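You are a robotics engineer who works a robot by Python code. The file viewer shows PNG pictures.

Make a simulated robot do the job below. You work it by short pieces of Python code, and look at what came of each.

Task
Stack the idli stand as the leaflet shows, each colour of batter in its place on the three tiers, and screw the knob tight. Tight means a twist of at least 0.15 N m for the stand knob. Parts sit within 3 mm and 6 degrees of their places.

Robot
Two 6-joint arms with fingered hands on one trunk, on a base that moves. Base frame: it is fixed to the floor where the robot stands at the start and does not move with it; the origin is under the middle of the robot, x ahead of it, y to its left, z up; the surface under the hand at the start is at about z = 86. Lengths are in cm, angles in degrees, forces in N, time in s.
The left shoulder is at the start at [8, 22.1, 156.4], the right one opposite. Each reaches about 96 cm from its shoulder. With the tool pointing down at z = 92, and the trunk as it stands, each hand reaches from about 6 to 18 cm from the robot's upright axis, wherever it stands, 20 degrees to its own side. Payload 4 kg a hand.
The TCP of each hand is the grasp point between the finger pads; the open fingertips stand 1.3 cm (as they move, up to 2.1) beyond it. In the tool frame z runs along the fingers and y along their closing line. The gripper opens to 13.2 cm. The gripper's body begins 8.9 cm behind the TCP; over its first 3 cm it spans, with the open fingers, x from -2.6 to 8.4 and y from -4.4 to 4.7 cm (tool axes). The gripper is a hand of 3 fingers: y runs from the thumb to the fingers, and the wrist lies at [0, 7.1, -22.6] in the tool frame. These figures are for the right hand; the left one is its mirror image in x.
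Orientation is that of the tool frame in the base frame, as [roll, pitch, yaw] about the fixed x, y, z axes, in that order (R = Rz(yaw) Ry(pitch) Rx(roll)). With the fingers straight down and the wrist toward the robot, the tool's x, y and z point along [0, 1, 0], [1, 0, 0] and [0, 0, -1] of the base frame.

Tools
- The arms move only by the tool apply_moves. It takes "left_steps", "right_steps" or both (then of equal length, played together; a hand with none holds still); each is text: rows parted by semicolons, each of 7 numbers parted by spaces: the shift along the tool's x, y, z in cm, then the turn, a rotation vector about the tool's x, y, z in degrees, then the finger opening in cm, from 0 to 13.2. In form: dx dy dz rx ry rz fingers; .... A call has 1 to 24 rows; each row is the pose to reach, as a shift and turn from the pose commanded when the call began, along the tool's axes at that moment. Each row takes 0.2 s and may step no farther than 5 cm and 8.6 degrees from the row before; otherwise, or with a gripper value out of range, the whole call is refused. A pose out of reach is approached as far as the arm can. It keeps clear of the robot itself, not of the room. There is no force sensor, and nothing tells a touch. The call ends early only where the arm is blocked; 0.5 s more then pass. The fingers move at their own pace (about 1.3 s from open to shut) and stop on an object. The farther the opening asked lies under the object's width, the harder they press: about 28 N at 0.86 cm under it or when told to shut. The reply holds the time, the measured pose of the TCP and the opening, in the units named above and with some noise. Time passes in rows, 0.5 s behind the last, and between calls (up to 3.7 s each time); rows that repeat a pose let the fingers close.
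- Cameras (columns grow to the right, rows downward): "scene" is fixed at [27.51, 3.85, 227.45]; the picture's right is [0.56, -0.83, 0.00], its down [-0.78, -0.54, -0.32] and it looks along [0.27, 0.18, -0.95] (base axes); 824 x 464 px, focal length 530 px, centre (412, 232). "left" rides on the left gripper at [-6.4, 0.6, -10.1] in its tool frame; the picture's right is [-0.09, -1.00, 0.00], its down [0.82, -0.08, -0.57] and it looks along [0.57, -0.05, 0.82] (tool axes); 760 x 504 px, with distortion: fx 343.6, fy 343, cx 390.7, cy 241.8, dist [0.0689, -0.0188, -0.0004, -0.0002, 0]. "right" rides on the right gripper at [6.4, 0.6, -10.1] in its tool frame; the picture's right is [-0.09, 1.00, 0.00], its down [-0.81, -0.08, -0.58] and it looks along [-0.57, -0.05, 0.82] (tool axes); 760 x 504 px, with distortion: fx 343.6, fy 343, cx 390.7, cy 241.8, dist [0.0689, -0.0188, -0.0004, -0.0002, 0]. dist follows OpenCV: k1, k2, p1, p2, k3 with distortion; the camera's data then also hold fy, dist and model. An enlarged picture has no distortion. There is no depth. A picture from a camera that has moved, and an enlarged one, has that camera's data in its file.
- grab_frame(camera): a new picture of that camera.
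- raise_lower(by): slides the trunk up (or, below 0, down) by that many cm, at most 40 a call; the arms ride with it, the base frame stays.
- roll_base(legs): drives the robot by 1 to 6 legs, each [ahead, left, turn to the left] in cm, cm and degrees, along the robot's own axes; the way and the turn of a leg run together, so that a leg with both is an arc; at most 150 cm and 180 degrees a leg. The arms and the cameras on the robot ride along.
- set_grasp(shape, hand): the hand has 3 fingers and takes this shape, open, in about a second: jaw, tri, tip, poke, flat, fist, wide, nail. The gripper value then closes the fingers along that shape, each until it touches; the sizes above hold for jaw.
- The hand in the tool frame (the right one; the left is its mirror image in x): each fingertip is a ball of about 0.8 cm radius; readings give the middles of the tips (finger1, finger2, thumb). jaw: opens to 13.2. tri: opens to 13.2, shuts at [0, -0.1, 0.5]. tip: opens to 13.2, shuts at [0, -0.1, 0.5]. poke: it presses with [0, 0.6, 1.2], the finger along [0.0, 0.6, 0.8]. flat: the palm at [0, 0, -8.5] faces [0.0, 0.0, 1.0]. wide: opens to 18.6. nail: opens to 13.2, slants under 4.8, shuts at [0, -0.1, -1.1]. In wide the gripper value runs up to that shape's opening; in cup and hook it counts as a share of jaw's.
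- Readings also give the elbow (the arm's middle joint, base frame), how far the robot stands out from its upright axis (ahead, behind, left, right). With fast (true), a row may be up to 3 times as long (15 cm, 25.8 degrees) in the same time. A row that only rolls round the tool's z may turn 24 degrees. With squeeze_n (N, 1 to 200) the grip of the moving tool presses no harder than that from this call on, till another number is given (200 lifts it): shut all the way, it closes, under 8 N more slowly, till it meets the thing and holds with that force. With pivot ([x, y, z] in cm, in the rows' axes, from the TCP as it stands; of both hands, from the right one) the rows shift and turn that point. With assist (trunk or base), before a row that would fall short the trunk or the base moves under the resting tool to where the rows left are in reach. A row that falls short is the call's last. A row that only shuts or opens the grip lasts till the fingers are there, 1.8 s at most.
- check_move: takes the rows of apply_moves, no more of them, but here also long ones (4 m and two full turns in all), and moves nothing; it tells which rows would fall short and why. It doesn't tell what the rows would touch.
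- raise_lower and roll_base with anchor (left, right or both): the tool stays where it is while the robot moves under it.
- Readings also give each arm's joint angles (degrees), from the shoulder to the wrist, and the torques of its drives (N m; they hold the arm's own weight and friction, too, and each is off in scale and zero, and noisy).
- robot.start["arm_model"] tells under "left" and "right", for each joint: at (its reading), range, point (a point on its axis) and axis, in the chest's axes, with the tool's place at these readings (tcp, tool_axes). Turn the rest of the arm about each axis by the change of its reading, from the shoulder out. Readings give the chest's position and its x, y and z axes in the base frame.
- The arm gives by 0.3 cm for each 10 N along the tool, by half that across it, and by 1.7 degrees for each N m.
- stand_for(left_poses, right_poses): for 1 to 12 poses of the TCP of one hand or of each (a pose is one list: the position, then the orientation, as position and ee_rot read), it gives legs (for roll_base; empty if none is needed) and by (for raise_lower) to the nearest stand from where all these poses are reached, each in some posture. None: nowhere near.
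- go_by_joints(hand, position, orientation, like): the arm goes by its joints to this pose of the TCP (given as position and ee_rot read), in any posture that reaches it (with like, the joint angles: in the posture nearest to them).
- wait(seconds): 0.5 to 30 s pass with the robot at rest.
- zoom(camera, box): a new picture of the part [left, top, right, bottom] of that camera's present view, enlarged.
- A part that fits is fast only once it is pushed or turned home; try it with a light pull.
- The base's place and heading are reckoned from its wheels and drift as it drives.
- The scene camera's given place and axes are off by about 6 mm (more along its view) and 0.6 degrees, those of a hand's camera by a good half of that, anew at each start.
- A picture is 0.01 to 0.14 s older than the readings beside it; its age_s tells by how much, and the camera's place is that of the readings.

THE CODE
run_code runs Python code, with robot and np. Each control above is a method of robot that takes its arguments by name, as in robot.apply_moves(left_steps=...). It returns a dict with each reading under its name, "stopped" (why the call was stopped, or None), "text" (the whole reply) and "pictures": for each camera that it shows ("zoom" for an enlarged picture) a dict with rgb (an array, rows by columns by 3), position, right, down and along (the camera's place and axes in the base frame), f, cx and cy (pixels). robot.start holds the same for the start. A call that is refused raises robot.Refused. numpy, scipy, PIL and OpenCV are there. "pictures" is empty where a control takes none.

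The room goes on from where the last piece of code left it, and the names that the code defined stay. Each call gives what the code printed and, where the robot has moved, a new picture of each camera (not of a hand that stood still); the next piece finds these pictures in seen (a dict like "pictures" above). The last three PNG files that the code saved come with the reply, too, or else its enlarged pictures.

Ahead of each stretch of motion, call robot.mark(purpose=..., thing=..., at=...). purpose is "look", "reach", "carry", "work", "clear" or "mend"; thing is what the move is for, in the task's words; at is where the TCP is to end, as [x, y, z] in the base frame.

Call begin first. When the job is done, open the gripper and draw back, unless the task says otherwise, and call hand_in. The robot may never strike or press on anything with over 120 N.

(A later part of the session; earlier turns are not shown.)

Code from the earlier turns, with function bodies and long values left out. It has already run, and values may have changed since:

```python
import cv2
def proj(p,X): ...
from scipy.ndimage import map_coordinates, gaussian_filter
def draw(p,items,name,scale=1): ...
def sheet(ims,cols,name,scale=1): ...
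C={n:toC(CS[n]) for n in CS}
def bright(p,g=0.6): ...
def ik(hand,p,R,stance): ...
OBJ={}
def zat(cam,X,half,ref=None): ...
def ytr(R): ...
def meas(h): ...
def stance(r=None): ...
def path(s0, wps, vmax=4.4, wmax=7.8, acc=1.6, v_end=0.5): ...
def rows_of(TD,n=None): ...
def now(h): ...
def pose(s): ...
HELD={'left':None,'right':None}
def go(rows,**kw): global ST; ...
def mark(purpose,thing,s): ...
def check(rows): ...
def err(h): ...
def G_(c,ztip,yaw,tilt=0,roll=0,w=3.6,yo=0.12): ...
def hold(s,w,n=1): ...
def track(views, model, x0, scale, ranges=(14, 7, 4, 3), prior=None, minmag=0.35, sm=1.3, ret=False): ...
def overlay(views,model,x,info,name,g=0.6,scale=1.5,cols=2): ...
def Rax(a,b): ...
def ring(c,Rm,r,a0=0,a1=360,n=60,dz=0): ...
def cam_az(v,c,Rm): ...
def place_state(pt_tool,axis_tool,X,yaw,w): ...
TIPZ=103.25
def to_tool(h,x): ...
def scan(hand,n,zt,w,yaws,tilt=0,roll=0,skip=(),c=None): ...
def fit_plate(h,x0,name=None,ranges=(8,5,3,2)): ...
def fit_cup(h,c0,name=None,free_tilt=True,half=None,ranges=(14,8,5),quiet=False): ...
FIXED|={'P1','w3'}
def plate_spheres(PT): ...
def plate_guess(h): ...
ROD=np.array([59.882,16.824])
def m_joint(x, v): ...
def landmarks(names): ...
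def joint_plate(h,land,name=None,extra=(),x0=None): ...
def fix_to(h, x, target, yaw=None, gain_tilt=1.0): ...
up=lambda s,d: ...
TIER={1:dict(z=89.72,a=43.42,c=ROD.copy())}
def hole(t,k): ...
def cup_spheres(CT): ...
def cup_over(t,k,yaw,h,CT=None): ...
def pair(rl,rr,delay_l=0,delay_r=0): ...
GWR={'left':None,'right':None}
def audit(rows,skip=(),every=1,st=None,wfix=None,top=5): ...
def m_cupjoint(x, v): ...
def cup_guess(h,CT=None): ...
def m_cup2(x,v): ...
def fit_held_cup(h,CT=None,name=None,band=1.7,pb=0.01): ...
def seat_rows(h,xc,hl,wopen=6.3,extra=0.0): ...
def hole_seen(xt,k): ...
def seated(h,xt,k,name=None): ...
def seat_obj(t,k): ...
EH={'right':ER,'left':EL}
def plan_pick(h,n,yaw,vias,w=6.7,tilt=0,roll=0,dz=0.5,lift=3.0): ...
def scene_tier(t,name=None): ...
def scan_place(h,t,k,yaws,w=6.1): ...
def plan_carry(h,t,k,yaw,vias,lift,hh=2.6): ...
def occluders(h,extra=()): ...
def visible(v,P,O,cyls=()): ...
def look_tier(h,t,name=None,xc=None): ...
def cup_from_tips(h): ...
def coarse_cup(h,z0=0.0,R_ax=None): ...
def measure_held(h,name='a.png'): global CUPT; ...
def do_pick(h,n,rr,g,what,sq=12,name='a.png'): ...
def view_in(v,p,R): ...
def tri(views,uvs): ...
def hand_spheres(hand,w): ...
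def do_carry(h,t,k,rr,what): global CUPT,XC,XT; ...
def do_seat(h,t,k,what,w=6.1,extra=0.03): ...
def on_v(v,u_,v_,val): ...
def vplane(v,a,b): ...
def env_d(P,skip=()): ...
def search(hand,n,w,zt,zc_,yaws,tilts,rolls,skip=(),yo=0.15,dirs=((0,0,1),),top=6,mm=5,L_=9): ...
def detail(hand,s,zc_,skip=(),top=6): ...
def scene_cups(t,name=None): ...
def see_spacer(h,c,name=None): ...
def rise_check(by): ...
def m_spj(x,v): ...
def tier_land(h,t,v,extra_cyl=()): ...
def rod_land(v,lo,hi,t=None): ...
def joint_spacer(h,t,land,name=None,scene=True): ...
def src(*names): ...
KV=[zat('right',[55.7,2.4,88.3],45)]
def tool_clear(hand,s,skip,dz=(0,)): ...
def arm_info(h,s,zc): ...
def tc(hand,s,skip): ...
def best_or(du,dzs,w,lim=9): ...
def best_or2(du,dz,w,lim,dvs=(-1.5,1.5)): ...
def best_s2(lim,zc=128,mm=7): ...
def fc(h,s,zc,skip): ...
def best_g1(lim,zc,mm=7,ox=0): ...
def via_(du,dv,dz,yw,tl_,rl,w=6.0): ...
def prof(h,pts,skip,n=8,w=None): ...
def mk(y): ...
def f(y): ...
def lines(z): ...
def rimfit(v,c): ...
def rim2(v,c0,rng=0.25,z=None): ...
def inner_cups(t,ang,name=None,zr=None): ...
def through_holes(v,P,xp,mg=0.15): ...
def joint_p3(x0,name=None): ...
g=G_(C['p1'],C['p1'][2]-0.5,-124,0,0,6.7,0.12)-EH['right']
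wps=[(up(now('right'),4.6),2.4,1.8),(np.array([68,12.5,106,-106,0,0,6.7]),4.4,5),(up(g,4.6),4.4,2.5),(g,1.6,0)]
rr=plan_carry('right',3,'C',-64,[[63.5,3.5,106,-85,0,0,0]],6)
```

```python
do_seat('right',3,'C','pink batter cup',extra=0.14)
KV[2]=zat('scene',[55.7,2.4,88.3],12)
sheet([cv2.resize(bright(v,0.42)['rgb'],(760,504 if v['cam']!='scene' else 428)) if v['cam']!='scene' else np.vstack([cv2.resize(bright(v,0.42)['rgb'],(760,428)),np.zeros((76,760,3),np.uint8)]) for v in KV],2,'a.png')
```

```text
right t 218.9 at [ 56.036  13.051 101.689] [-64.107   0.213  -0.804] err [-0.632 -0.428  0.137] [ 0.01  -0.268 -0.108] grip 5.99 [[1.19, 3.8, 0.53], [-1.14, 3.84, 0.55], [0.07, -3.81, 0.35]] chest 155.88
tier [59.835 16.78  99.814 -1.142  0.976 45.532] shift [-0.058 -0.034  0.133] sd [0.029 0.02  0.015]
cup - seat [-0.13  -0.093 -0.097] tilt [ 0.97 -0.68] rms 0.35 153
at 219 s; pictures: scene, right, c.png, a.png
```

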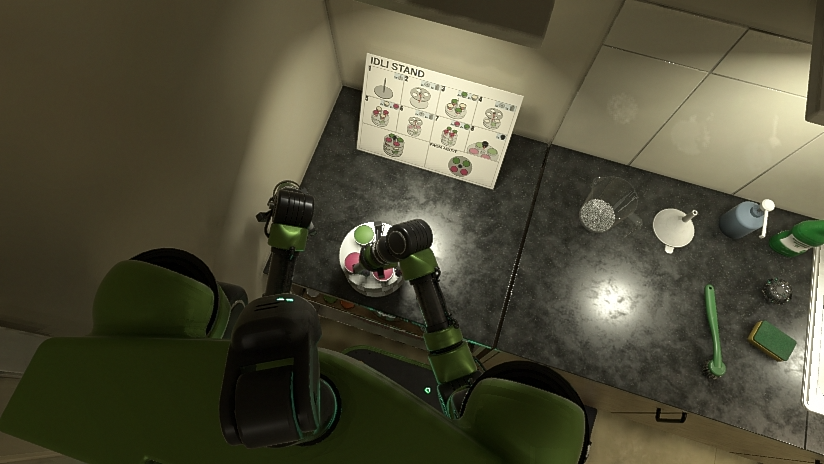

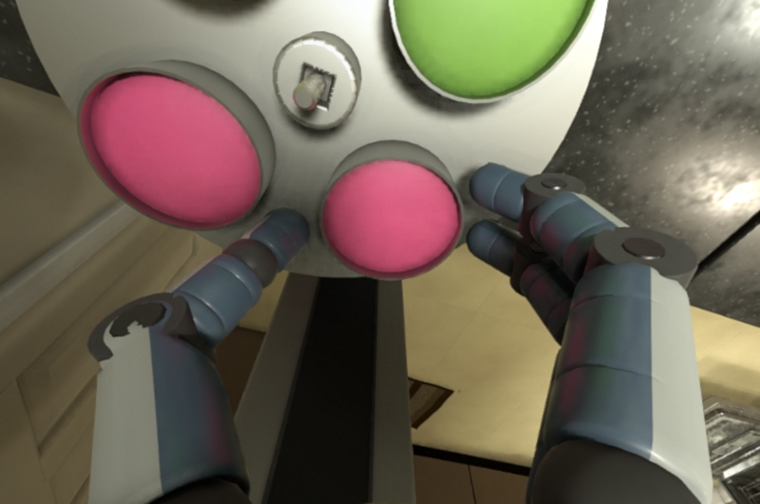

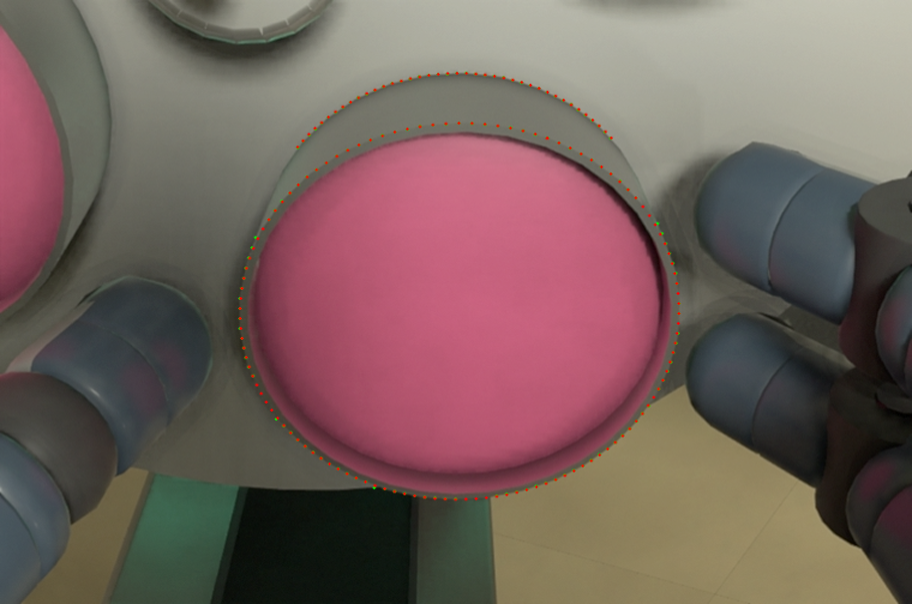

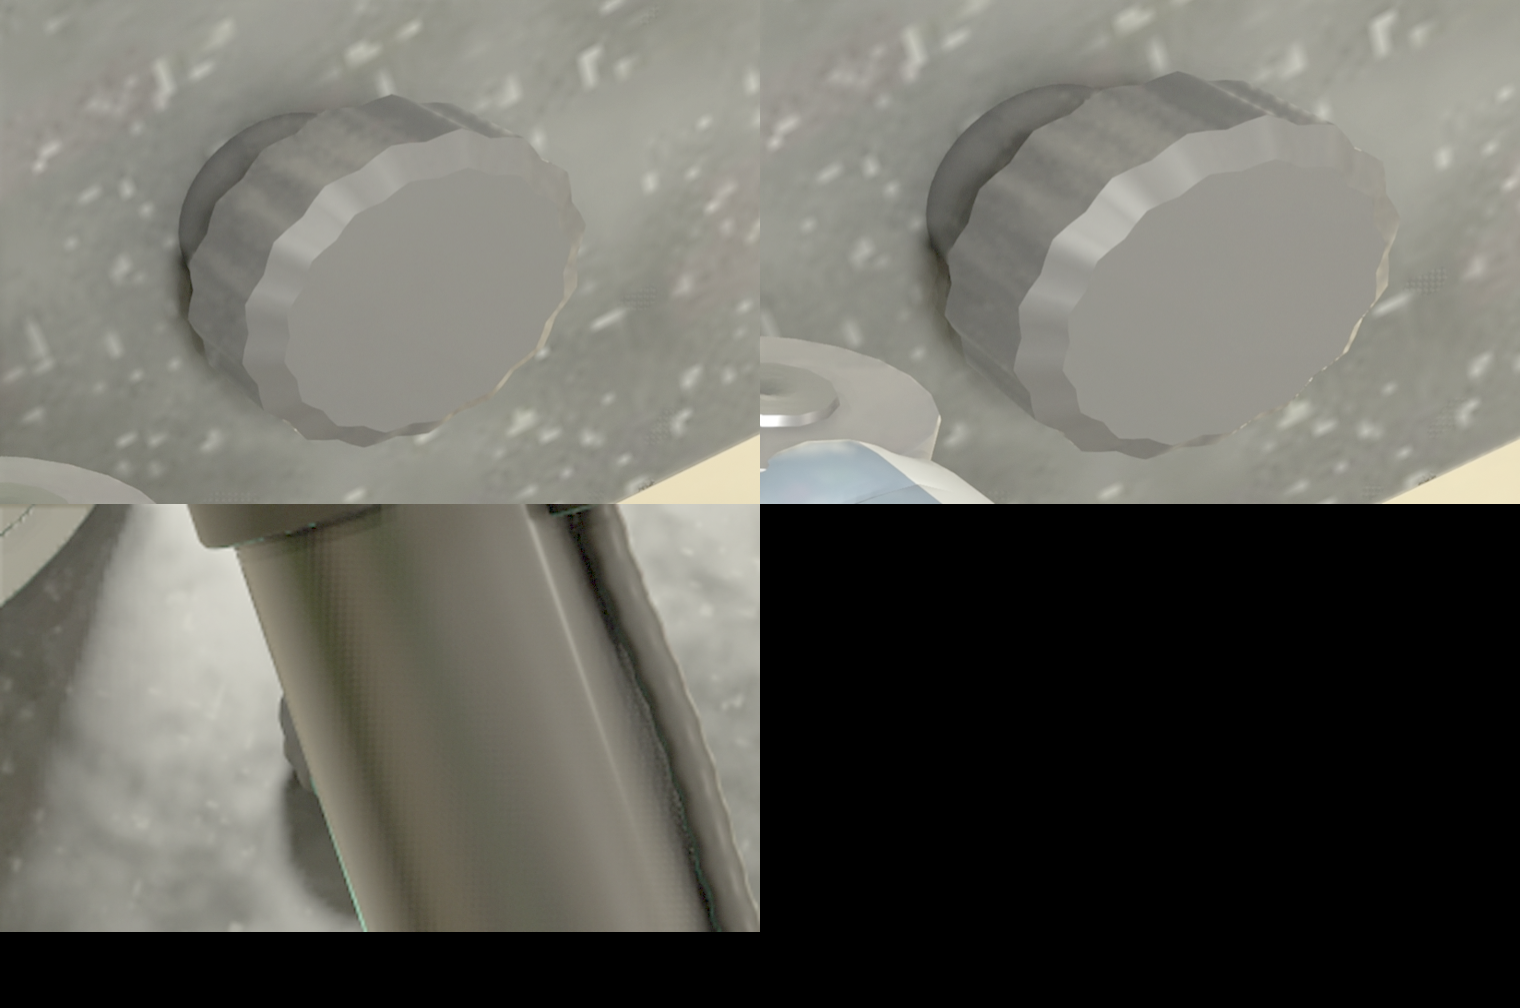

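```python
st0=stance(); print(st0)
def yaw_range(h,st,roll=0,tilt=0,z=104.0,mm=4,c=None):
    ys=np.arange(-360,360,3.0); ok=[]; prev=None; runs=[]; cur=[]
    for yw in ys:
        s=G_(ROD if c is None else c,z,yw,tilt,roll); o=ik(h,*pose(s),st); q=o['q']
        good=o['margin']>=mm
        if good and (not cur or np.abs(q-prev).max()<25): cur.append(yw)
        else:
            if cur: runs.append((cur[0],cur[-1]))
            cur=[yw] if good else []
        prev=q
    if cur: runs.append((cur[0],cur[-1]))
    runs=[r for r in runs if -200<=(r[0]+r[1])/2<160]
    return [(int(a),int(b),int(b-a)) for a,b in runs]
for back in (0,8,14,20,26):
    for zc in (155.9,158.4):
        st=(st0[0]-back,st0[1],st0[2],zc)
        print('back',back,'chest',zc,'R',[ (rl,yaw_range('right',st,rl)) for rl in (0,8)],'L',yaw_range('left',st,0))
for h in ('right','left'):
    print(h); scan(h,'knob',88.7,5.2,range(-180,180,15),c=np.array([55.7,2.4,88.7]))
```

```text
(np.float64(21.01177284677084), np.float64(6.114114967491508), 0.3000000000000007, 155.88)
back 0 chest 155.9 R [(0, [(-222, -144, 78), (-120, -42, 78)]), (8, [(-222, -144, 78), (-123, -42, 81)])] L [(-189, -117, 72), (75, 147, 72)]
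back 0 chest 158.4 R [(0, [(-228, -144, 84), (-120, -36, 84)]), (8, [(-225, -141, 84), (-123, -39, 84)])] L [(-189, -111, 78), (72, 150, 78)]
back 8 chest 155.9 R [(0, [(-237, -150, 87), (-126, -42, 84)]), (8, [(-234, -150, 84), (-129, -45, 84)])] L [(-186, -108, 78), (75, 153, 78)]
back 8 chest 158.4 R [(0, [(-243, -150, 93), (-129, -36, 93)]), (8, [(-240, -150, 90), (-129, -39, 90)])] L [(-186, -105, 81), (72, 153, 81)]
back 14 chest 155.9 R [(0, [(-132, -39, 93), (111, 204, 93)]), (8, [(-246, -153, 93), (-132, -42, 90)])] L [(-183, -102, 81), (75, 153, 78)]
back 14 chest 158.4 R [(0, [(-132, -33, 99), (105, 204, 99)]), (8, [(-135, -33, 102), (108, 207, 99)])] L [(-183, -96, 87), (69, 153, 84)]
back 20 chest 155.9 R [(0, [(-135, -24, 111), (90, 201, 111)]), (8, [(-138, -33, 105), (99, 204, 105)])] L [(-180, -93, 87), (69, 156, 87)]
back 20 chest 158.4 R [(0, [(-135, -24, 111), (90, 201, 111)]), (8, [(-138, -42, 96), (108, 204, 96)])] L [(-180, -87, 93), (63, 156, 93)]
back 26 chest 155.9 R [(0, [(-237, -159, 78), (-138, -63, 75)]), (8, [(-234, -159, 75), (-141, -66, 75)])] L [(-180, -81, 99), (57, 156, 99)]
back 26 chest 158.4 R [(0, [(-228, -159, 69), (-141, -72, 69)]), (8, [(-225, -159, 66), (-141, -75, 66)])] L [(-180, -69, 111), (48, 159, 111)]
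right
-180 45 [(1.62, 'tier3', 'bar'), (3.11, 'c3C', 'bar')]
-165 26 [(2.13, 'tier3', 'bar'), (3.12, 'tier2', 'finger')]
-150 1 [(1.77, 'tier2', 'finger'), (1.84, 'tier3', 'palm')]
-135 9 [(0.74, 'tier2', 'finger'), (1.53, 'tier3', 'palm')]
-120 33 [(0.23, 'tier2', 'finger'), (1.49, 'tier3', 'palm')]
-105 46 [(0.17, 'tier2', 'finger'), (1.4, 'tier1', 'tip')]
-90 44 [(0.27, 'tier2', 'finger'), (1.48, 'tier3', 'palm')]
-75 33 [(0.87, 'tier2', 'finger'), (1.56, 'tier3', 'palm')]
-60 24 [(1.04, 'tier3', 'cam'), (1.97, 'tier2', 'finger')]
-45 15 [(-0.62, 'tier3', 'cam'), (2.12, 'c3B', 'cam')]
-30 7 [(-1.71, 'tier3', 'cam'), (1.49, 'c3C', 'cam')]
-15 0 [(-1.71, 'tier3', 'cam'), (-0.04, 'c3C', 'cam')]
0 -5 [(-1.71, 'tier3', 'cam'), (-0.8, 'c3C', 'cam')]
15 -8 [(-1.14, 'tier3', 'cam'), (-0.27, 'c3C', 'cam')]
30 -10 [(0.4, 'tier3', 'cam'), (0.89, 'c3C', 'cable')]
45 -10 [(0.86, 'tier2', 'finger'), (1.57, 'tier1', 'tip')]
60 -7 [(0.67, 'tier2', 'finger'), (1.47, 'tier1', 'tip')]
75 -3 [(0.85, 'tier2', 'finger'), (1.67, 'tier1', 'tip')]
90 2 [(0.67, 'tier2', 'finger'), (1.46, 'tier1', 'tip')]
105 9 [(0.93, 'tier2', 'finger'), (1.61, 'tier1', 'tip')]
120 17 [(1.59, 'tier2', 'finger'), (2.06, 'tier3', 'palm')]
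135 26 [(2.17, 'tier3', 'bar'), (2.56, 'tier2', 'finger')]
150 36 [(1.64, 'tier3', 'bar'), (3.65, 'tier2', 'finger')]
165 47 [(1.45, 'tier3', 'bar'), (3.31, 'c3C', 'bar')]
left
-180 51 [(-1.69, 'tier3', 'cam'), (-0.68, 'c3C', 'cam')]
-165 41 [(-0.38, 'tier3', 'cam'), (0.41, 'c3C', 'cam')]
-150 31 [(1.32, 'tier3', 'cam'), (1.77, 'tier2', 'finger')]
-135 22 [(0.74, 'tier2', 'finger'), (1.53, 'tier3', 'palm')]
-120 13 [(0.23, 'tier2', 'finger'), (1.49, 'tier3', 'palm')]
-105 6 [(0.17, 'tier2', 'finger'), (1.4, 'tier1', 'tip')]
-90 0 [(0.27, 'tier2', 'finger'), (1.48, 'tier3', 'palm')]
-75 -4 [(0.87, 'tier2', 'finger'), (1.56, 'tier3', 'palm')]
-60 -7 [(1.92, 'tier3', 'palm'), (1.97, 'tier2', 'finger')]
-45 -8 [(2.03, 'tier3', 'bar'), (3.34, 'tier2', 'finger')]
-30 -7 [(1.57, 'tier3', 'bar'), (3.72, 'c3C', 'bar')]
-15 -5 [(1.46, 'tier3', 'bar'), (3.22, 'c3C', 'bar')]
0 0 [(1.71, 'tier3', 'bar'), (3.13, 'c3C', 'bar')]
15 6 [(2.28, 'tier3', 'bar'), (2.39, 'tier2', 'finger')]
30 13 [(1.46, 'tier2', 'finger'), (2.0, 'tier3', 'palm')]
45 21 [(0.86, 'tier2', 'finger'), (1.57, 'tier1', 'tip')]
60 31 [(0.67, 'tier2', 'finger'), (1.47, 'tier1', 'tip')]
75 40 [(0.85, 'tier2', 'finger'), (1.67, 'tier1', 'tip')]
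90 50 [(0.67, 'tier2', 'finger'), (1.46, 'tier1', 'tip')]
105 39 [(0.93, 'tier2', 'finger'), (1.61, 'tier1', 'tip')]
120 17 [(0.14, 'tier3', 'cam'), (1.59, 'tier2', 'finger')]
135 -7 [(-1.35, 'tier3', 'cam'), (1.82, 'c3B', 'cam')]
150 16 [(-1.71, 'tier3', 'cam'), (0.43, 'c3C', 'cable')]
165 38 [(-1.71, 'tier3', 'cam'), (-0.58, 'c3C', 'cam')]
at 219 s; pictures: none, as the robot has not moved
```

```python
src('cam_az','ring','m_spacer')
def m_knob(x,v,tilt=(0,0),stem=True):
    # x: top centre (3), top radius, head radius, chamfer height, head height, stem radius, total height
    c=np.array(x[:3]); Rm=Rax(*tilt); az,_=cam_az(v,c,Rm)
    out=[(ring(c,Rm,x[3],az-75,az+75,50),0,1),(ring(c,Rm,x[4],az-80,az+80,60,dz=-x[5]),0,1),(ring(c,Rm,x[4],az+95,az+265,50,dz=-x[5]),0,0.0),(ring(c,Rm,x[3],az+150,az+210,20),0,0.7),(ring(c,Rm,x[4],az-75,az+75,60,dz=-x[6]),0,1)]
    if stem: out.append((ring(c,Rm,x[7],az-55,az+55,40,dz=-x[8]),0,1))
    return out
x0=[55.7,2.4,89.5,1.4,1.65,0.3,1.5,1.1,3.25]
sheet([draw(bright(v,0.42),[(proj(v,P),(255,0,0)) for P,_,_ in m_knob(x0,v)],None) for v in KV[:2]],2,'a.png')
```

```text
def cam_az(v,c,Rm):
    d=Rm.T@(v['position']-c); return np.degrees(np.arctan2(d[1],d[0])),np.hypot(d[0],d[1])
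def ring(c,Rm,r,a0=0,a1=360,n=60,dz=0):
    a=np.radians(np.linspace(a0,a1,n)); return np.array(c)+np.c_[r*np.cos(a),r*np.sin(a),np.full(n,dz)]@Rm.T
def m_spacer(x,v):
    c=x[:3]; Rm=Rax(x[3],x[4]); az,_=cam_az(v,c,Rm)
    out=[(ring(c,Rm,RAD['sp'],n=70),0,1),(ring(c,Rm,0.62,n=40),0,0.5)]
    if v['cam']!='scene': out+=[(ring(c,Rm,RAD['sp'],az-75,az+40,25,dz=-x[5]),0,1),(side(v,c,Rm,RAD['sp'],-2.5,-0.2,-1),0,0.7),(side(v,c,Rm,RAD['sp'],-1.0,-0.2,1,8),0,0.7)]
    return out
at 219 s; pictures: a.png
```

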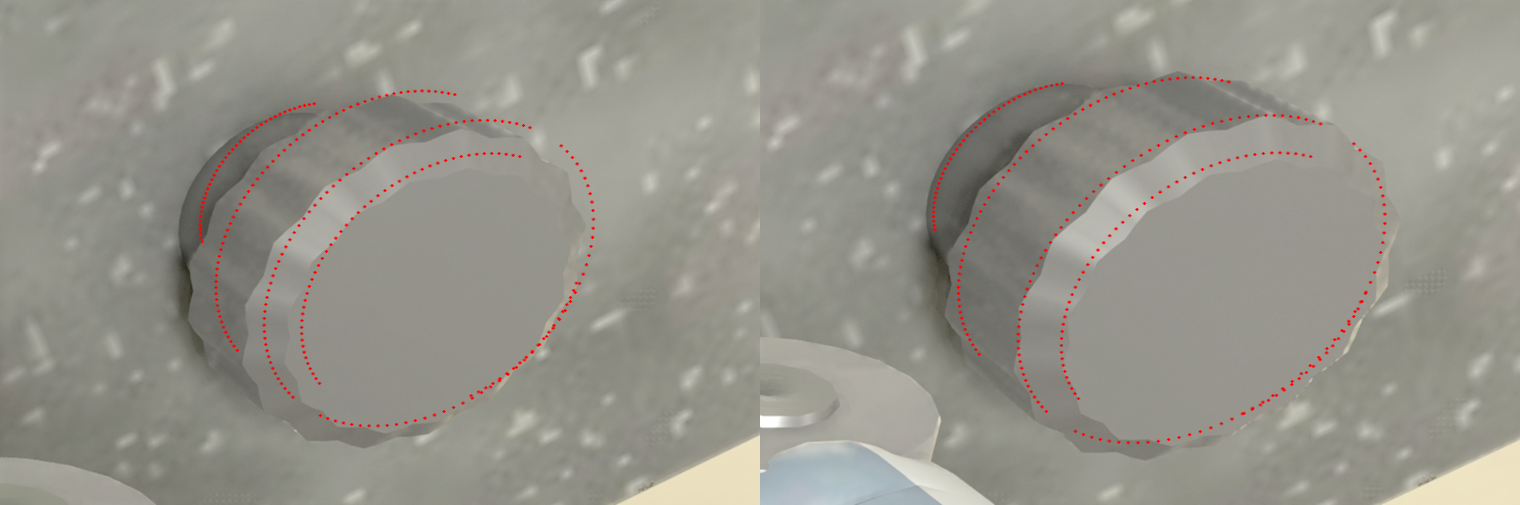

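```python
EH['right']=np.r_[-0.6,-0.35,0,0,0,0,0]
KN=np.array([55.68,2.4,89.5])
for a in ((-66,0,0),(-70,0,0),(-62,0,0),(-66,0,-2),(-66,0,2),(-66,-2,0),(-66,2,0)):
    s=G_(KN,88.55,*a,5.0,0.15); print(a,[ (round(float(c[0]),2),round(c[1]),c[2],c[3]) for c in (fc('right',up(s,d),stance()[3],('knob','table')) for d in (0,3,7))])
gK=G_(KN,88.55,-66,0,0,5.0,0.15)-EH['right']
wps=[(up(now('right'),3.4),2.2,1.5),(gK+[-0.3,-0.8,15,0,0,0,0],3.6,3),(gK+[-0.1,-0.4,7,0,0,0,0],3.6,2),(up(gK,3.0),2.2,0)]
rr=rows_of(path(now('right'),wps)); audit({'right':rr+np.r_[EH['right'][:6],0]},skip=('table',),top=7); print(rr[:,:4])
```

```text
(-66, 0, 0) [(1.53, 28, 'tier2', 'finger'), (2.13, 24, 'tier2', 'finger'), (1.64, 19, 'tier3', 'finger')]
(-70, 0, 0) [(1.25, 30, 'tier2', 'finger'), (1.87, 26, 'tier2', 'finger'), (1.38, 21, 'tier3', 'finger')]
(-62, 0, 0) [(1.24, 25, 'tier3', 'cam'), (2.4, 21, 'tier2', 'finger'), (1.94, 16, 'tier3', 'finger')]
(-66, 0, -2) [(1.34, 28, 'tier3', 'cam'), (2.01, 24, 'tier2', 'finger'), (1.47, 19, 'tier3', 'finger')]
(-66, 0, 2) [(1.57, 27, 'tier2', 'finger'), (2.24, 23, 'tier2', 'finger'), (1.83, 18, 'tier3', 'finger')]
(-66, -2, 0) [(1.4, 26, 'tier2', 'finger'), (2.02, 22, 'tier2', 'finger'), (1.5, 17, 'tier3', 'finger')]
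(-66, 2, 0) [(1.67, 29, 'tier2', 'finger'), (2.23, 25, 'tier2', 'finger'), (1.79, 20, 'tier3', 'finger')]
right 9 rows; joint margin (9.9, 3, array([ -26.,   -8.,    0.,  119.,   41., -105.,  105.])) max step 5.0 
    [(0.92, 'c3C', 'tip', 0), (1.29, 'c3D', 'tip', 0), (1.77, 'knob', 'tip', 8), (1.82, 'tier3', 'finger', 6), (2.13, 'tier2', 'finger', 8), (2.34, 'c3B', 'tip', 0), (2.39, 'c2C', 'finger', 8)]
[[ 56.668  13.479 103.025 -63.999]
 [ 56.583  12.178 104.839 -64.228]
 [ 56.351   8.651 104.557 -64.847]
 [ 56.118   5.109 104.267 -65.469]
 [ 55.973   2.371 102.396 -65.964]
 [ 56.048   2.345  98.851 -66.   ]
 [ 56.129   2.542  95.628 -66.   ]
 [ 56.187   2.76   93.291 -66.   ]
 [ 56.219   2.887  92.02  -66.   ]]
at 219 s; pictures: none, as the robot has not moved
```

```python
mark('reach','knob',gK); r=go({'right':rr}); assert r['stopped'] is None
vk=zat('right',[55.68,2.4,88.6],60)
xk,info=track([vk],m_knob,[55.68,2.4,89.5,1.38,1.68,0.3,1.58,1.12,3.25],[.1]*9,ranges=(16,9,6),prior=[1,1,.1,.3,.3,.2,.3,.2,.1],minmag=0.15,sm=1.8); print(xk,info['rms'],info['n'])
overlay([vk],m_knob,xk,info,'a.png',g=0.42,scale=1.4)
TIER[3]['x']=scene_tier(3); res3=inner_cups(3,45.4,'b.png')
```

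```text
right t 221.2 at [55.594  2.826 91.848] [-65.868   0.203   0.064] err [-0.625 -0.061 -0.172] [ 0.141 -0.159  0.133] grip 5.04 [[1.27, 3.29, 0.58], [-1.22, 3.25, 0.56], [-0.03, -3.35, 0.39]] chest 155.88
[55.46   2.435 89.504  1.412  1.717  0.301  1.643  1.625  1.984] 1.8854390367184553 249
scene tier [59.87  16.801 99.68   0.046 -0.19  45.796] rms 0.19 292
scene tier [59.869 16.801 99.68   0.028 -0.2   45.812] rms 0.18 289
A -1 off [0.019 0.085] R 2.538 rms 0.11 123 r 5.364 ang 45.9
B -1 off [-0.036  0.063] R 2.535 rms 0.12 123 r 5.222 ang 45.6
C -1 off [0.126 0.07 ] R 2.536 rms 0.14 123 r 5.161 ang 45.8
D -1 off [ 0.03  -0.149] R 2.54 rms 0.12 123 r 5.173 ang 46.4
at 221 s; pictures: scene, right, a.png, b.png
```

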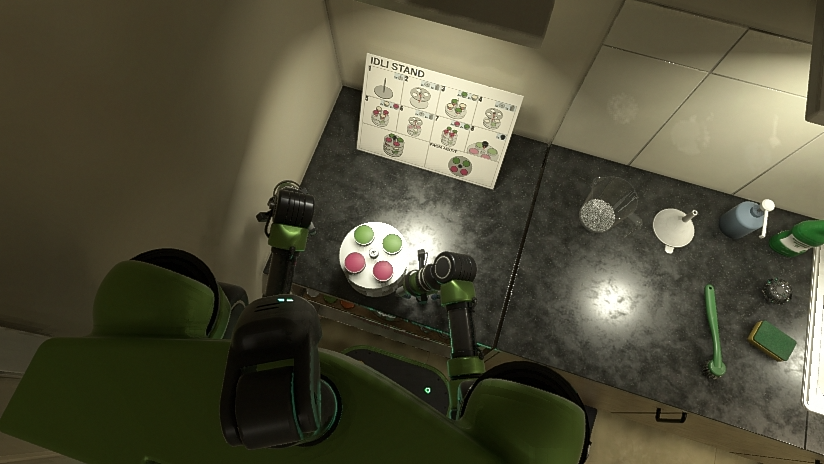

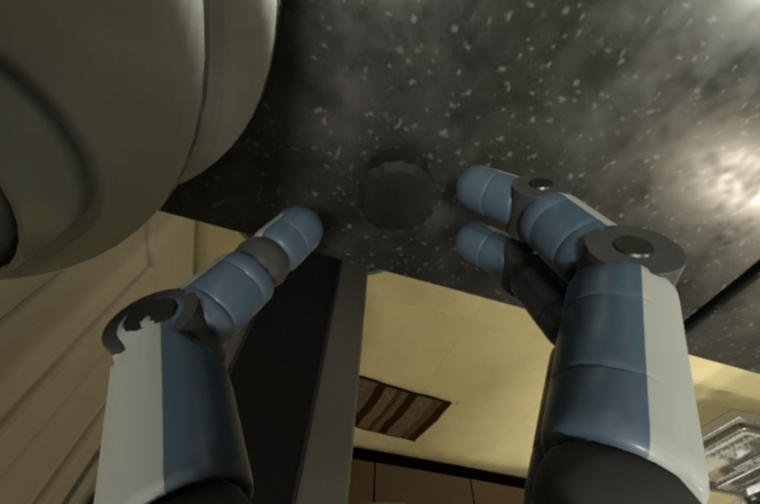

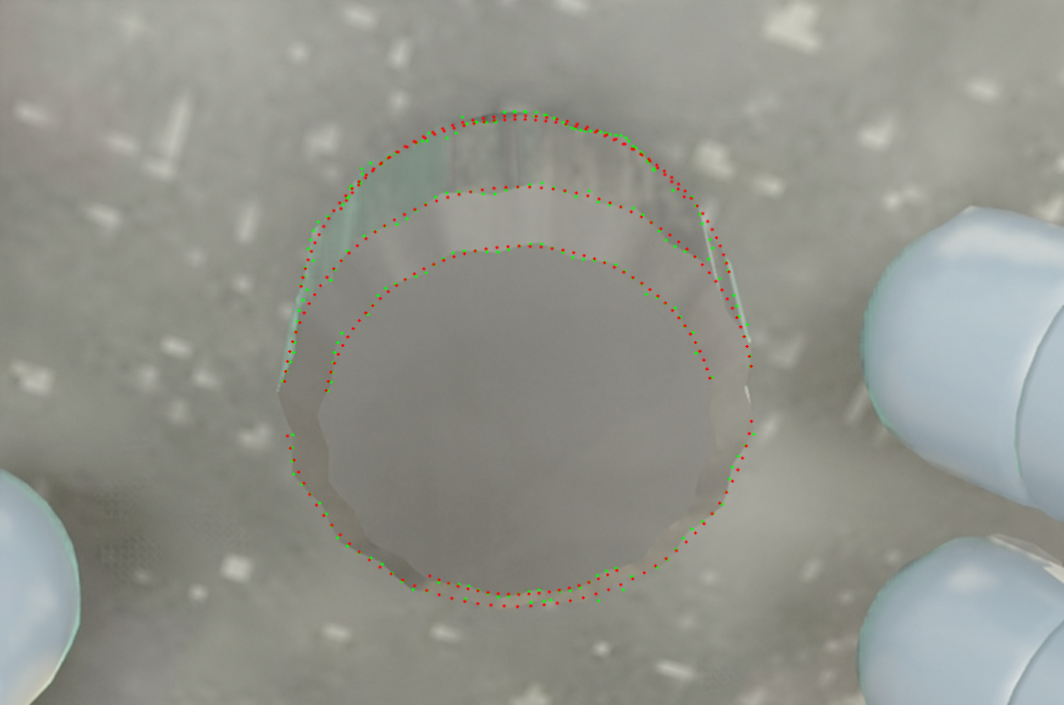

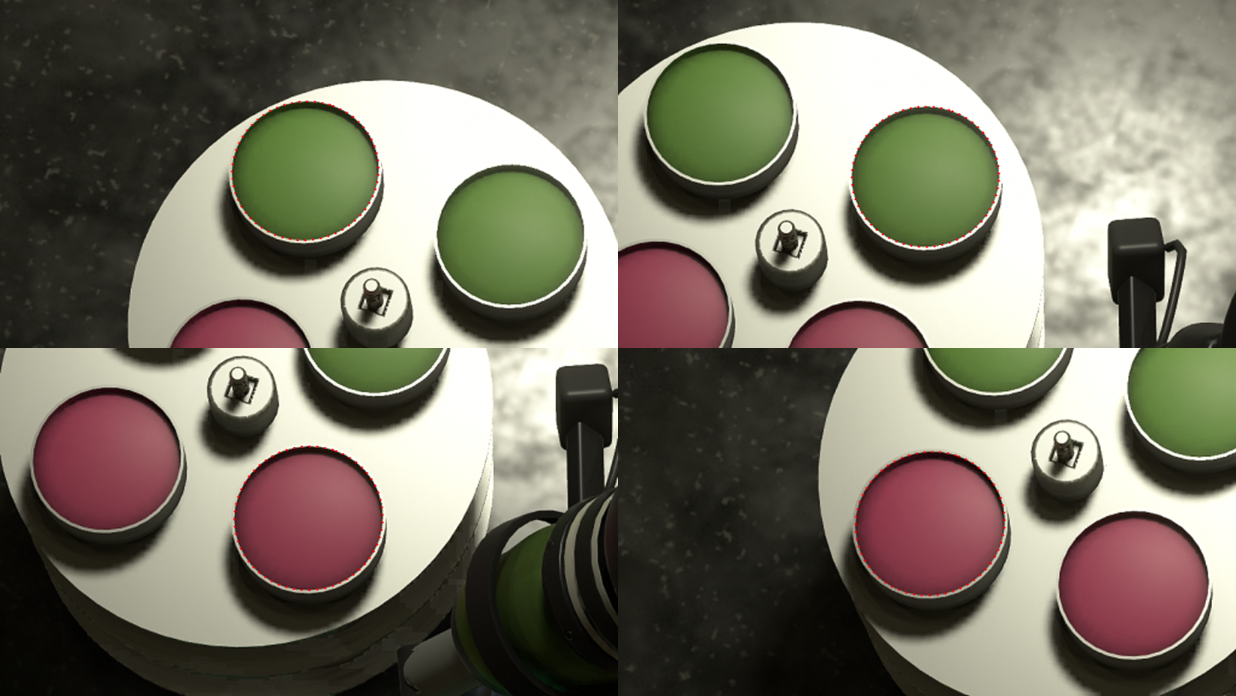

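```python
views=[KV[0],KV[1],vk]
for i,v in enumerate(views): v['idx']=i
def m_k3(x,v):
    y=np.r_[x[:8],x[2]-86.25]; d=x[8+3*v['idx']:11+3*v['idx']]
    return [(P-d,s,w) for P,s,w in m_knob(y,v,stem=v['idx']<2)]
x0=np.r_[55.6,2.4,89.5,1.41,1.71,0.3,1.62,1.12,0.12,-0.1,0,0,0,0,0.15,0,0]
xk3,info=track(views,m_k3,x0,[.1]*17,ranges=(16,9,6,5),prior=[1,1,1,.3,.3,.2,.3,.2]+[.1]*9,minmag=0.15,sm=1.8); print(xk3,info['rms'],info['n'],info['sd'][:8])
overlay(views,m_k3,xk3,info,'a.png',g=0.42,scale=1.0)
```

```text
[55.715  2.485 89.733  1.399  1.7    0.303  1.684  1.106 -0.05  -0.177 -0.04  -0.007  0.021  0.024  0.197  0.029  0.105] 1.483015389276023 735 [0.097 0.082 0.02  0.006 0.008 0.011 0.013 0.01 ]
at 221 s; pictures: a.png
```

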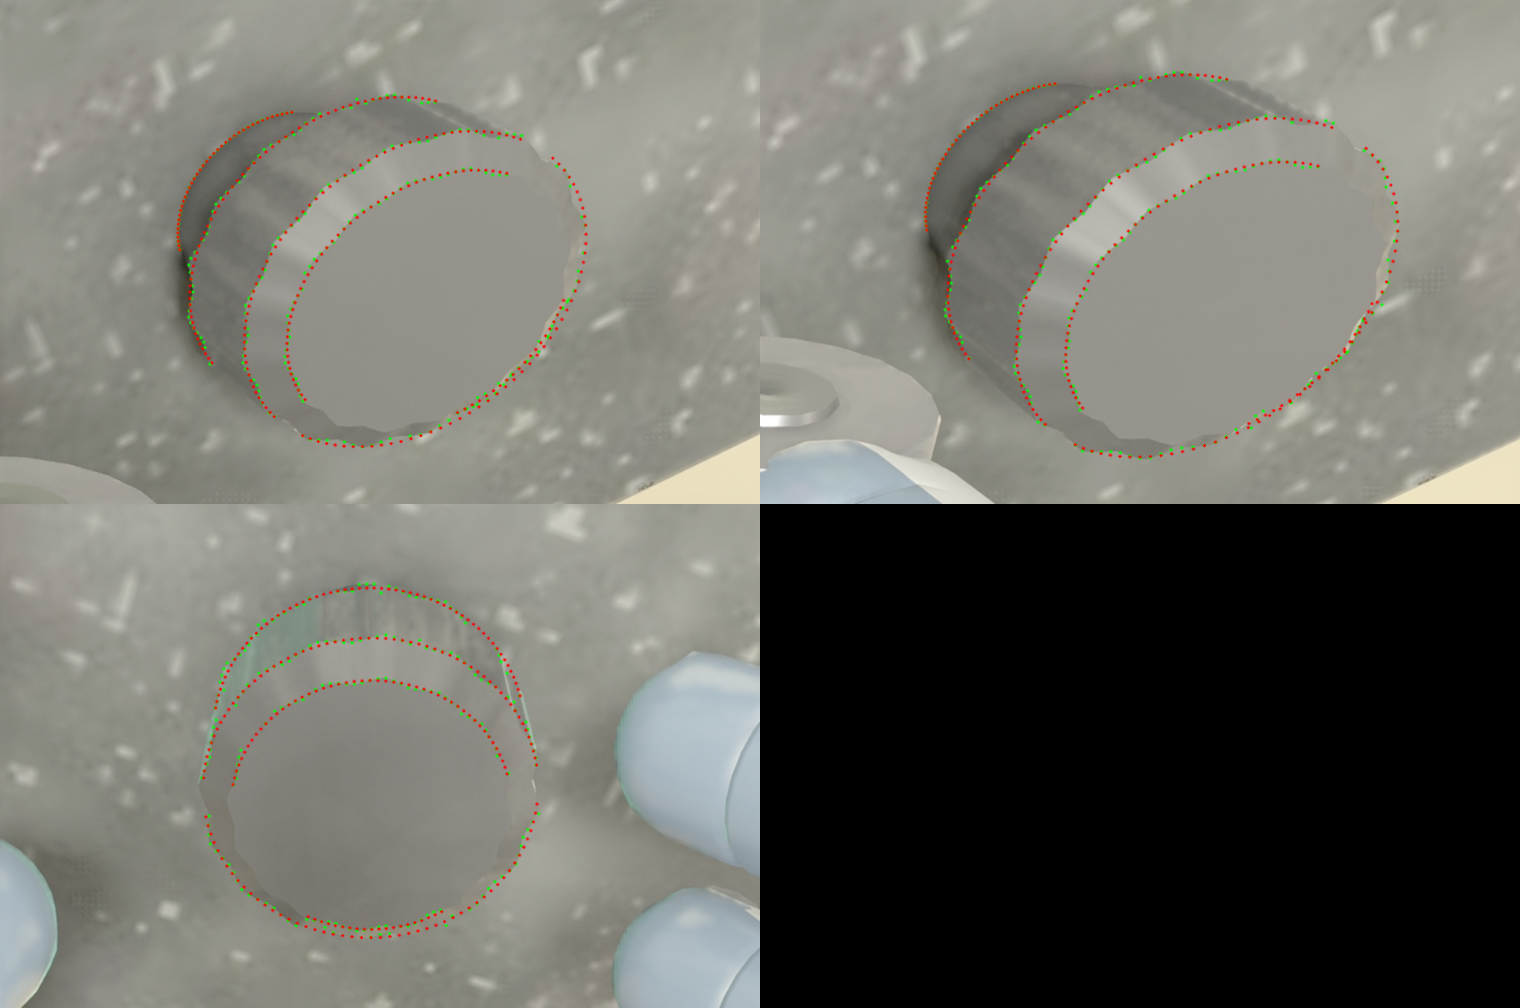

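```python
KG=[1.40,1.70,0.30,1.69,1.10,3.49]
kc=xk3[:3]-xk3[14:17]
gK=G_(kc,kc[2]-1.0,-66,0,0,5.0,0.12)-err('right')
rr=rows_of(path(now('right'),[(gK,1.3,0)])); rr=np.vstack([rr,hold(gK,0)])
mark('reach','knob',gK); r=go({'right':rr},squeeze_n=14); assert r['stopped'] is None
OBJ.pop('knob'); FIXED.add('knob')
def mk_pose(x,v):
    return m_knob(np.r_[x[:3],KG],v,tilt=x[3:5],stem=False)
def fit_knob(h,x0,name=None,tp=3):
    v=zat(h,np.array(x0[:3])-[0,0,0.7],70); O=occluders(h); O=O[:,:4].copy(); O[:,3]*=0.9
    Wt=[visible(v,P,O)*w for P,_,w in mk_pose(x0,v)]
    m=lambda x,v:[(P,s,w) for (P,s,_),w in zip(mk_pose(x,v),Wt)]
    x,info=track([v],m,x0,[.1,.1,.1,1,1],ranges=(14,8,6,5),prior=[1,1,1,tp,tp],minmag=0.15,sm=1.8)
    if name: overlay([v],m,x,info,name,g=0.42,scale=1.3)
    print('knob',x,'rms',round(info['rms'],2),info['n'],'in tool',to_tool(h,x)); return x
xk=fit_knob('right',np.r_[kc,0,0],'a.png'); KT=to_tool('right',xk)
```

```text
right t 223.8 at [55.595  2.429 89.002] [-66.372  -0.284   0.049] err [-0.499 -0.197 -0.268] [ 0.071  0.12  -0.24 ] grip 2.66 [[1.18, 2.35, 0.51], [-1.25, 2.21, 0.49], [-0.05, -2.02, 0.4]] chest 155.88
knob [55.469  2.457 89.517 -6.647 -3.231] rms 1.46 136 in tool (array([-0.107, -0.077, -0.514]), array([-0.01 , -0.129, -0.992]))
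at 224 s; pictures: scene, right, a.png
```

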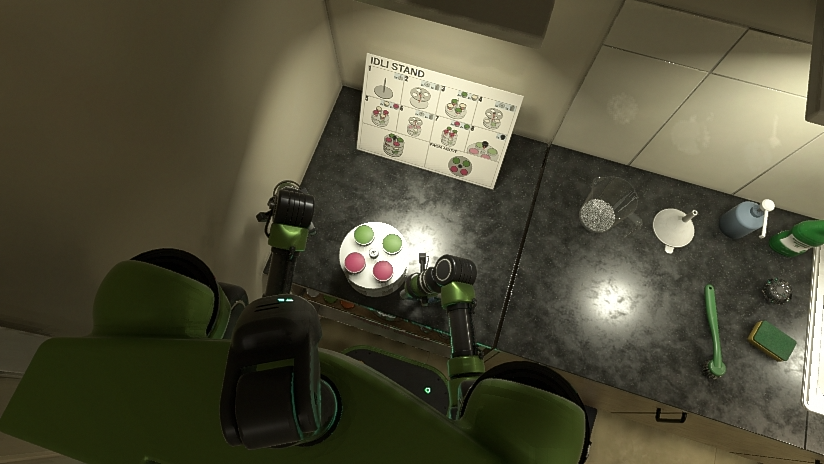

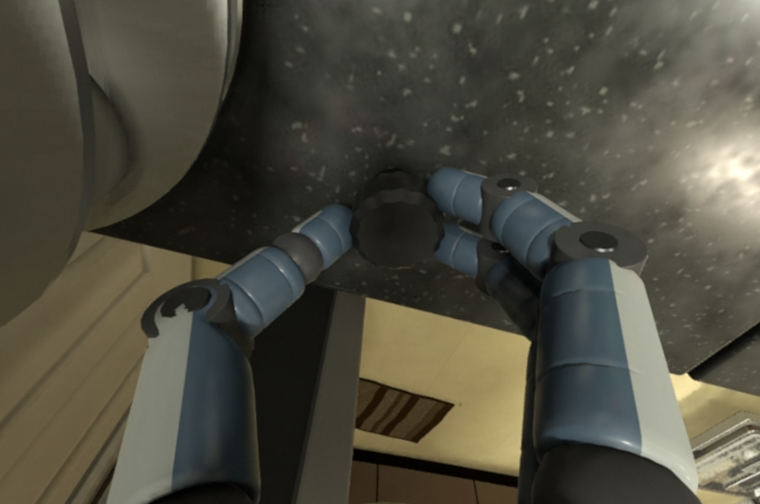

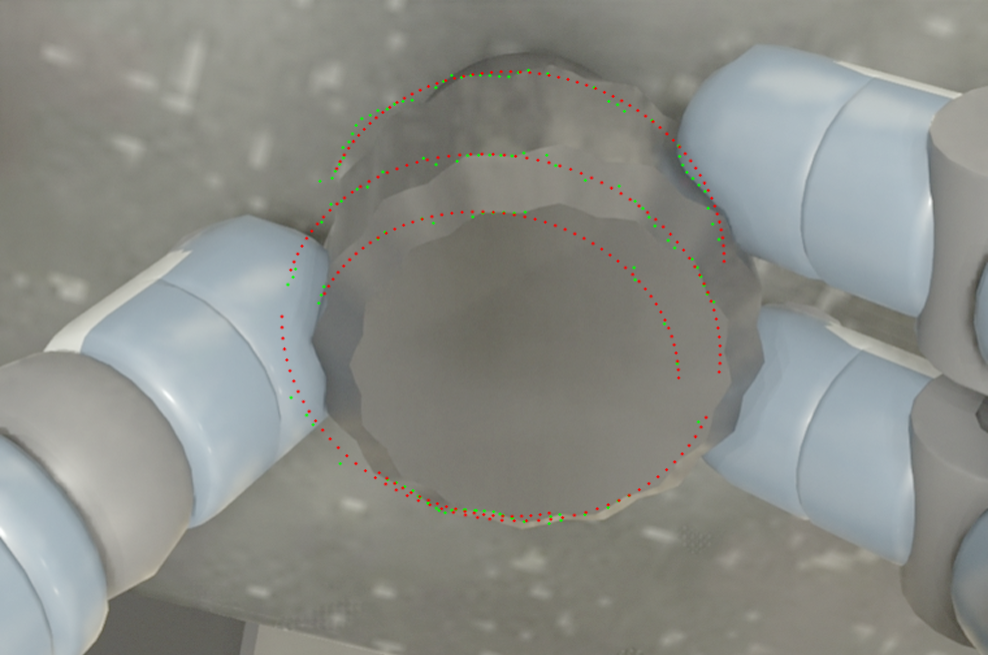

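```python
def fring(c,Rm,r,a0,a1,n,dz,ph,N,amp):
    a=np.linspace(a0,a1,n); f=((a-ph)*N/360)%1; rr=r+amp*(np.abs(f-0.5)*4-1); a=np.radians(a)
    return np.array(c)+np.c_[rr*np.cos(a),rr*np.sin(a),np.full(n,dz)]@Rm.T
def mkf(x,v,N,amp,G=None,stem=False):
    G=KG if G is None else G
    c=np.array(x[:3]); Rm=Rax(x[3],x[4]); az=v.setdefault('az',cam_az(v,c,Rm)[0]); F=lambda r,a0,a1,n,dz:fring(c,Rm,r,az+a0,az+a1,n,dz,x[5],N,amp)
    out=[(F(G[0],-100,100,100,0),0,1),(F(G[1],-75,75,80,-G[2]),0,1),(F(G[1],88,135,30,-G[2]),0,1),(F(G[1],225,272,30,-G[2]),0,1),(F(G[0],160,200,20,0),0,0.5),(F(G[1],-70,70,70,-G[3]),0,0.8)]
    if stem: out.append((ring(c,Rm,G[4],az-25,az+25,24,dz=-G[5]),0,1))
    return out
def escore(v,model,x):
    if 'gx' not in v:
        g=gaussian_filter(v['rgb'].astype(float).mean(2),1.6); v['gy'],v['gx']=np.gradient(g)
    sc=0
    for P,_,w in model(x,v):
        uv=proj(v,P); t=np.gradient(uv,axis=0); t/=np.linalg.norm(t,axis=1)[:,None]
        d=np.abs(map_coordinates(v['gx'],uv.T[::-1],order=1)*t[:,1]-map_coordinates(v['gy'],uv.T[::-1],order=1)*t[:,0]); sc+=(np.minimum(d,1.0)*w).sum()
    return sc
res=[]
for N in range(10,19):
    b=max((escore(vk,lambda x,v:mkf(x,v,N,0.035),np.r_[kc,0,0,ph]),ph) for ph in np.arange(0,360/N,1.0)); res.append((round(b[0],1),N,b[1]))
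print(sorted(res)[::-1][:4]); _,NF,ph=max(res)
m=lambda x,v:mkf(x[:6],v,NF,x[6],[x[7],x[8],KG[2],KG[3]])
x,info=track([vk],m,np.r_[kc,0,0,ph,0.035,1.4,1.7],[.1,.1,.1,1,1,1,.02,.05,.05],ranges=(5,3,2),prior=[1,1,.02,1,1,10,.05,.05,.05],minmag=0.15,sm=1.3); print(x,info['rms'],info['n']); AMP=x[6]
overlay([vk],m,x,info,'a.png',g=0.42,scale=1.4)
```

```text
[(np.float64(261.7), 16, np.float64(14.0)), (np.float64(226.2), 17, np.float64(17.0)), (np.float64(224.1), 15, np.float64(13.0)), (np.float64(213.4), 13, np.float64(16.0))]
[55.519  2.466 89.63   0.162 -0.099 14.286  0.038  1.397  1.696] 0.3639505269297539 308
at 224 s; pictures: a.png
```

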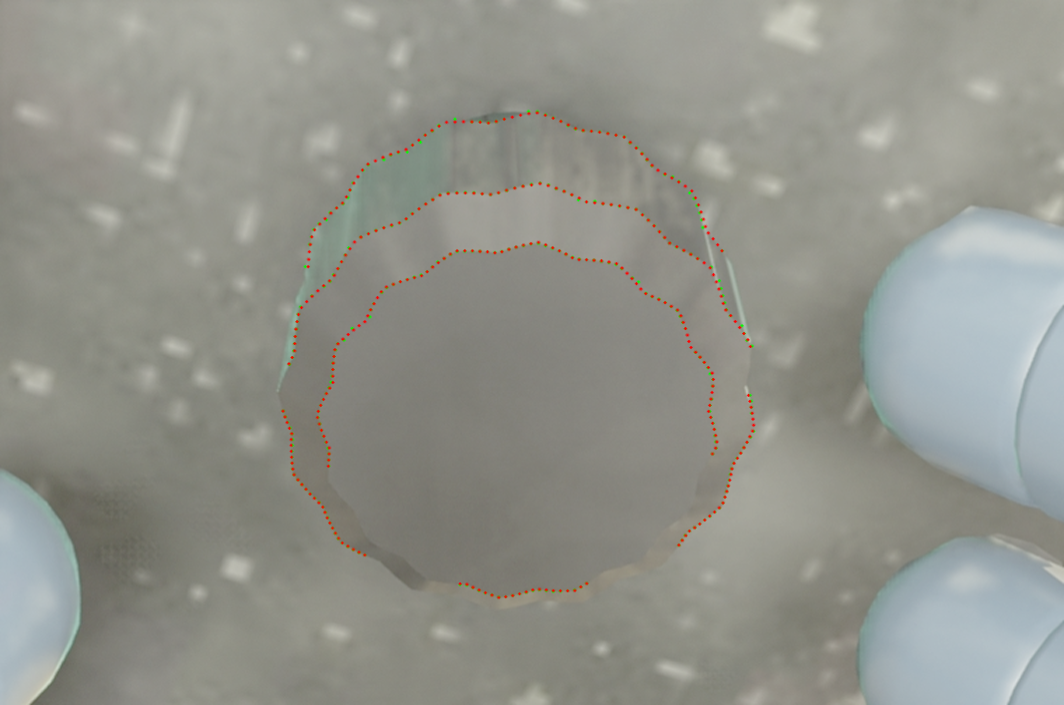

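```python
KG=[1.397,1.696,0.30,1.69,1.10,3.49]
def fit_knob(h,x0,name=None,tp=3,rng=0.3,stem=False,quiet=False):
    x0=np.array(x0,float); v=zat(h,x0[:3]-[0,0,0.7],70); O=occluders(h)[:,:4].copy(); O[:,3]*=0.75
    M=lambda x,v:mkf(x,v,16,0.038,stem=stem)
    # coarse place by the plain rings, then the flutes' phase
    M0=lambda x,v:mkf(x,v,16,0.0)
    R=pose(now(h))[1]; best=(-1,None)
    for a in np.arange(-rng,rng+.01,0.05):
        for b in np.arange(-rng,rng+.01,0.05):
            y=x0.copy(); y[:3]+=R[:,0]*a+R[:,1]*b; sc=escore(v,M0,y)
            if sc>best[0]: best=(sc,y)
    y0=best[1]; best=(-1,None)
    for dz in (-0.15,0,0.15):
        for a in (-0.04,0,0.04):
            for b in (-0.04,0,0.04):
                for ph in np.arange(0,22.5,2.5):
                    y=y0.copy(); d=y[:3]-v['position']; y[:3]+=d/d[2]*dz+R[:,0]*a+R[:,1]*b; y[5]=ph; sc=escore(v,M,y)
                    if sc>best[0]: best=(sc,y)
    x,info=track([v],M,best[1],[.1,.1,.1,1,1,1],ranges=(7,5,3,2),prior=[1,1,1,tp,tp,20],minmag=0.12,sm=1.3)
    if name: overlay([v],M,x,info,name,g=0.42,scale=1.3)
    if not quiet: print('knob',x,'rms',round(info['rms'],2),info['n'],'in tool',to_tool(h,x),'phase in tool',round((x[5]-ytr(meas(h)[1])[0])%22.5,1),'sd',info['sd'].round(2))
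    return x
p,R=meas('right'); xk=fit_knob('right',np.r_[p+R@[0,0.25,-0.55],0,0,14],'a.png',stem=True); KT=to_tool('right',xk)
```

```text
knob [55.674  2.137 89.644  1.554  0.937 14.237] rms 0.38 317 in tool (array([-0.048,  0.298, -0.642]), array([-0.001,  0.031, -1.   ])) phase in tool 13.1 sd [0.   0.   0.01 0.1  0.07 0.13]
at 224 s; pictures: a.png
```

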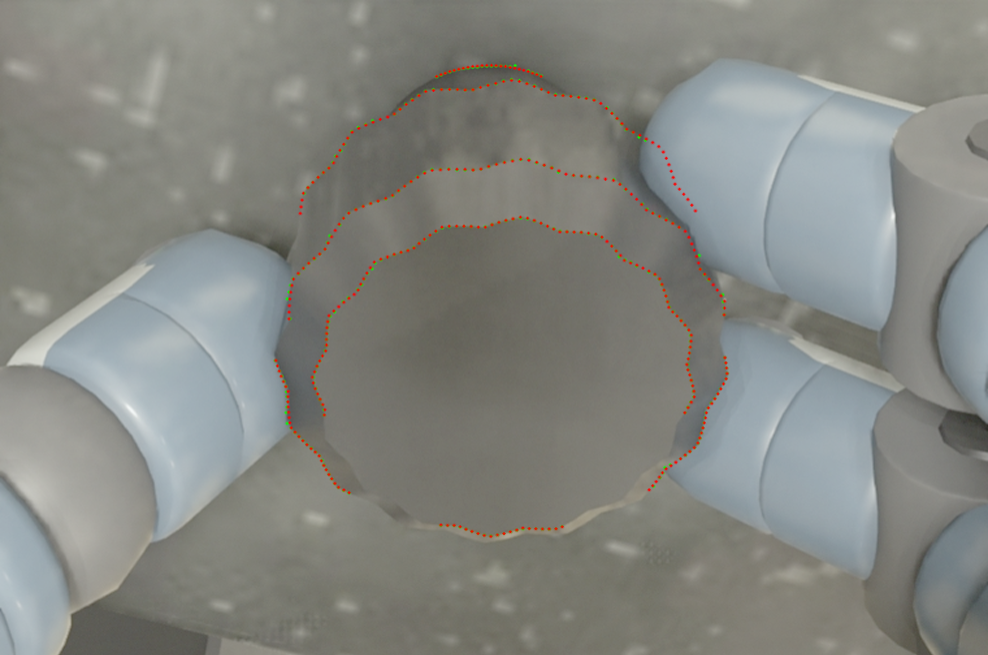

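```python
HELD['right']=np.array([[*(KT[0]-KT[1]*d),r_] for d,r_ in ((0.9,1.75),(2.4,1.15))]); GWR['right']=2.66
EH['right']=np.r_[-0.58,-0.3,-0.05,0,0,0,0]
hovK=place_state(KT[0],KT[1],[*ROD,TIPZ+1.0+3.49],-52,0)-EH['right']; print(hovK)
s0=now('right')
wps=[(s0+[0,-0.5,6,0,0,0,0],3.0,3),(s0+[0.6,0.3,17,3,0,0,0],3.8,4),(up(hovK,0.9),3.2,2.5),(hovK,1.2,0)]
rr=rows_of(path(s0,wps,acc=1.3)); audit({'right':rr+np.r_[EH['right'][:6],0]},skip=('table',),top=7); print(rr[:,:4]); check({'right':rr})
```

```text
[ 60.328  17.373 107.139 -52.     -0.048  -1.75    0.   ]
right 11 rows; joint margin (4.3, 5, array([ -26.,   -4.,    0.,  119.,   43., -111.,  105.])) max step 5.0 
    [(0.94, 'rod', 'held', 10), (1.84, 'tier2', 'finger', 0), (2.12, 'tier3', 'palm', 0), (2.54, 'hub3', 'held', 10), (2.79, 'c2C', 'finger', 0), (2.95, 'c3C', 'finger', 1), (3.61, 'c3A', 'held', 10)]
[[ 56.094   2.515  90.597 -66.132]
 [ 56.098   2.31   93.184 -66.114]
 [ 56.175   2.255  96.488 -65.729]
 [ 56.362   2.483 100.183 -64.792]
 [ 56.61    2.938 103.874 -63.647]
 [ 57.247   5.155 106.321 -61.463]
 [ 58.02    8.197 106.916 -59.07 ]
 [ 58.788  11.251 107.29  -56.717]
 [ 59.555  14.299 107.663 -54.368]
 [ 60.14   16.627 107.789 -52.575]
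 [ 60.328  17.373 107.139 -52.   ]]
every row is in reach
right fingertips at the last pose, as now bent (base frame): [[55.0, 33.0, 106.5], [53.6, 31.0, 106.5], [50.8, 34.5, 106.5]]
at 224 s; pictures: scene
```

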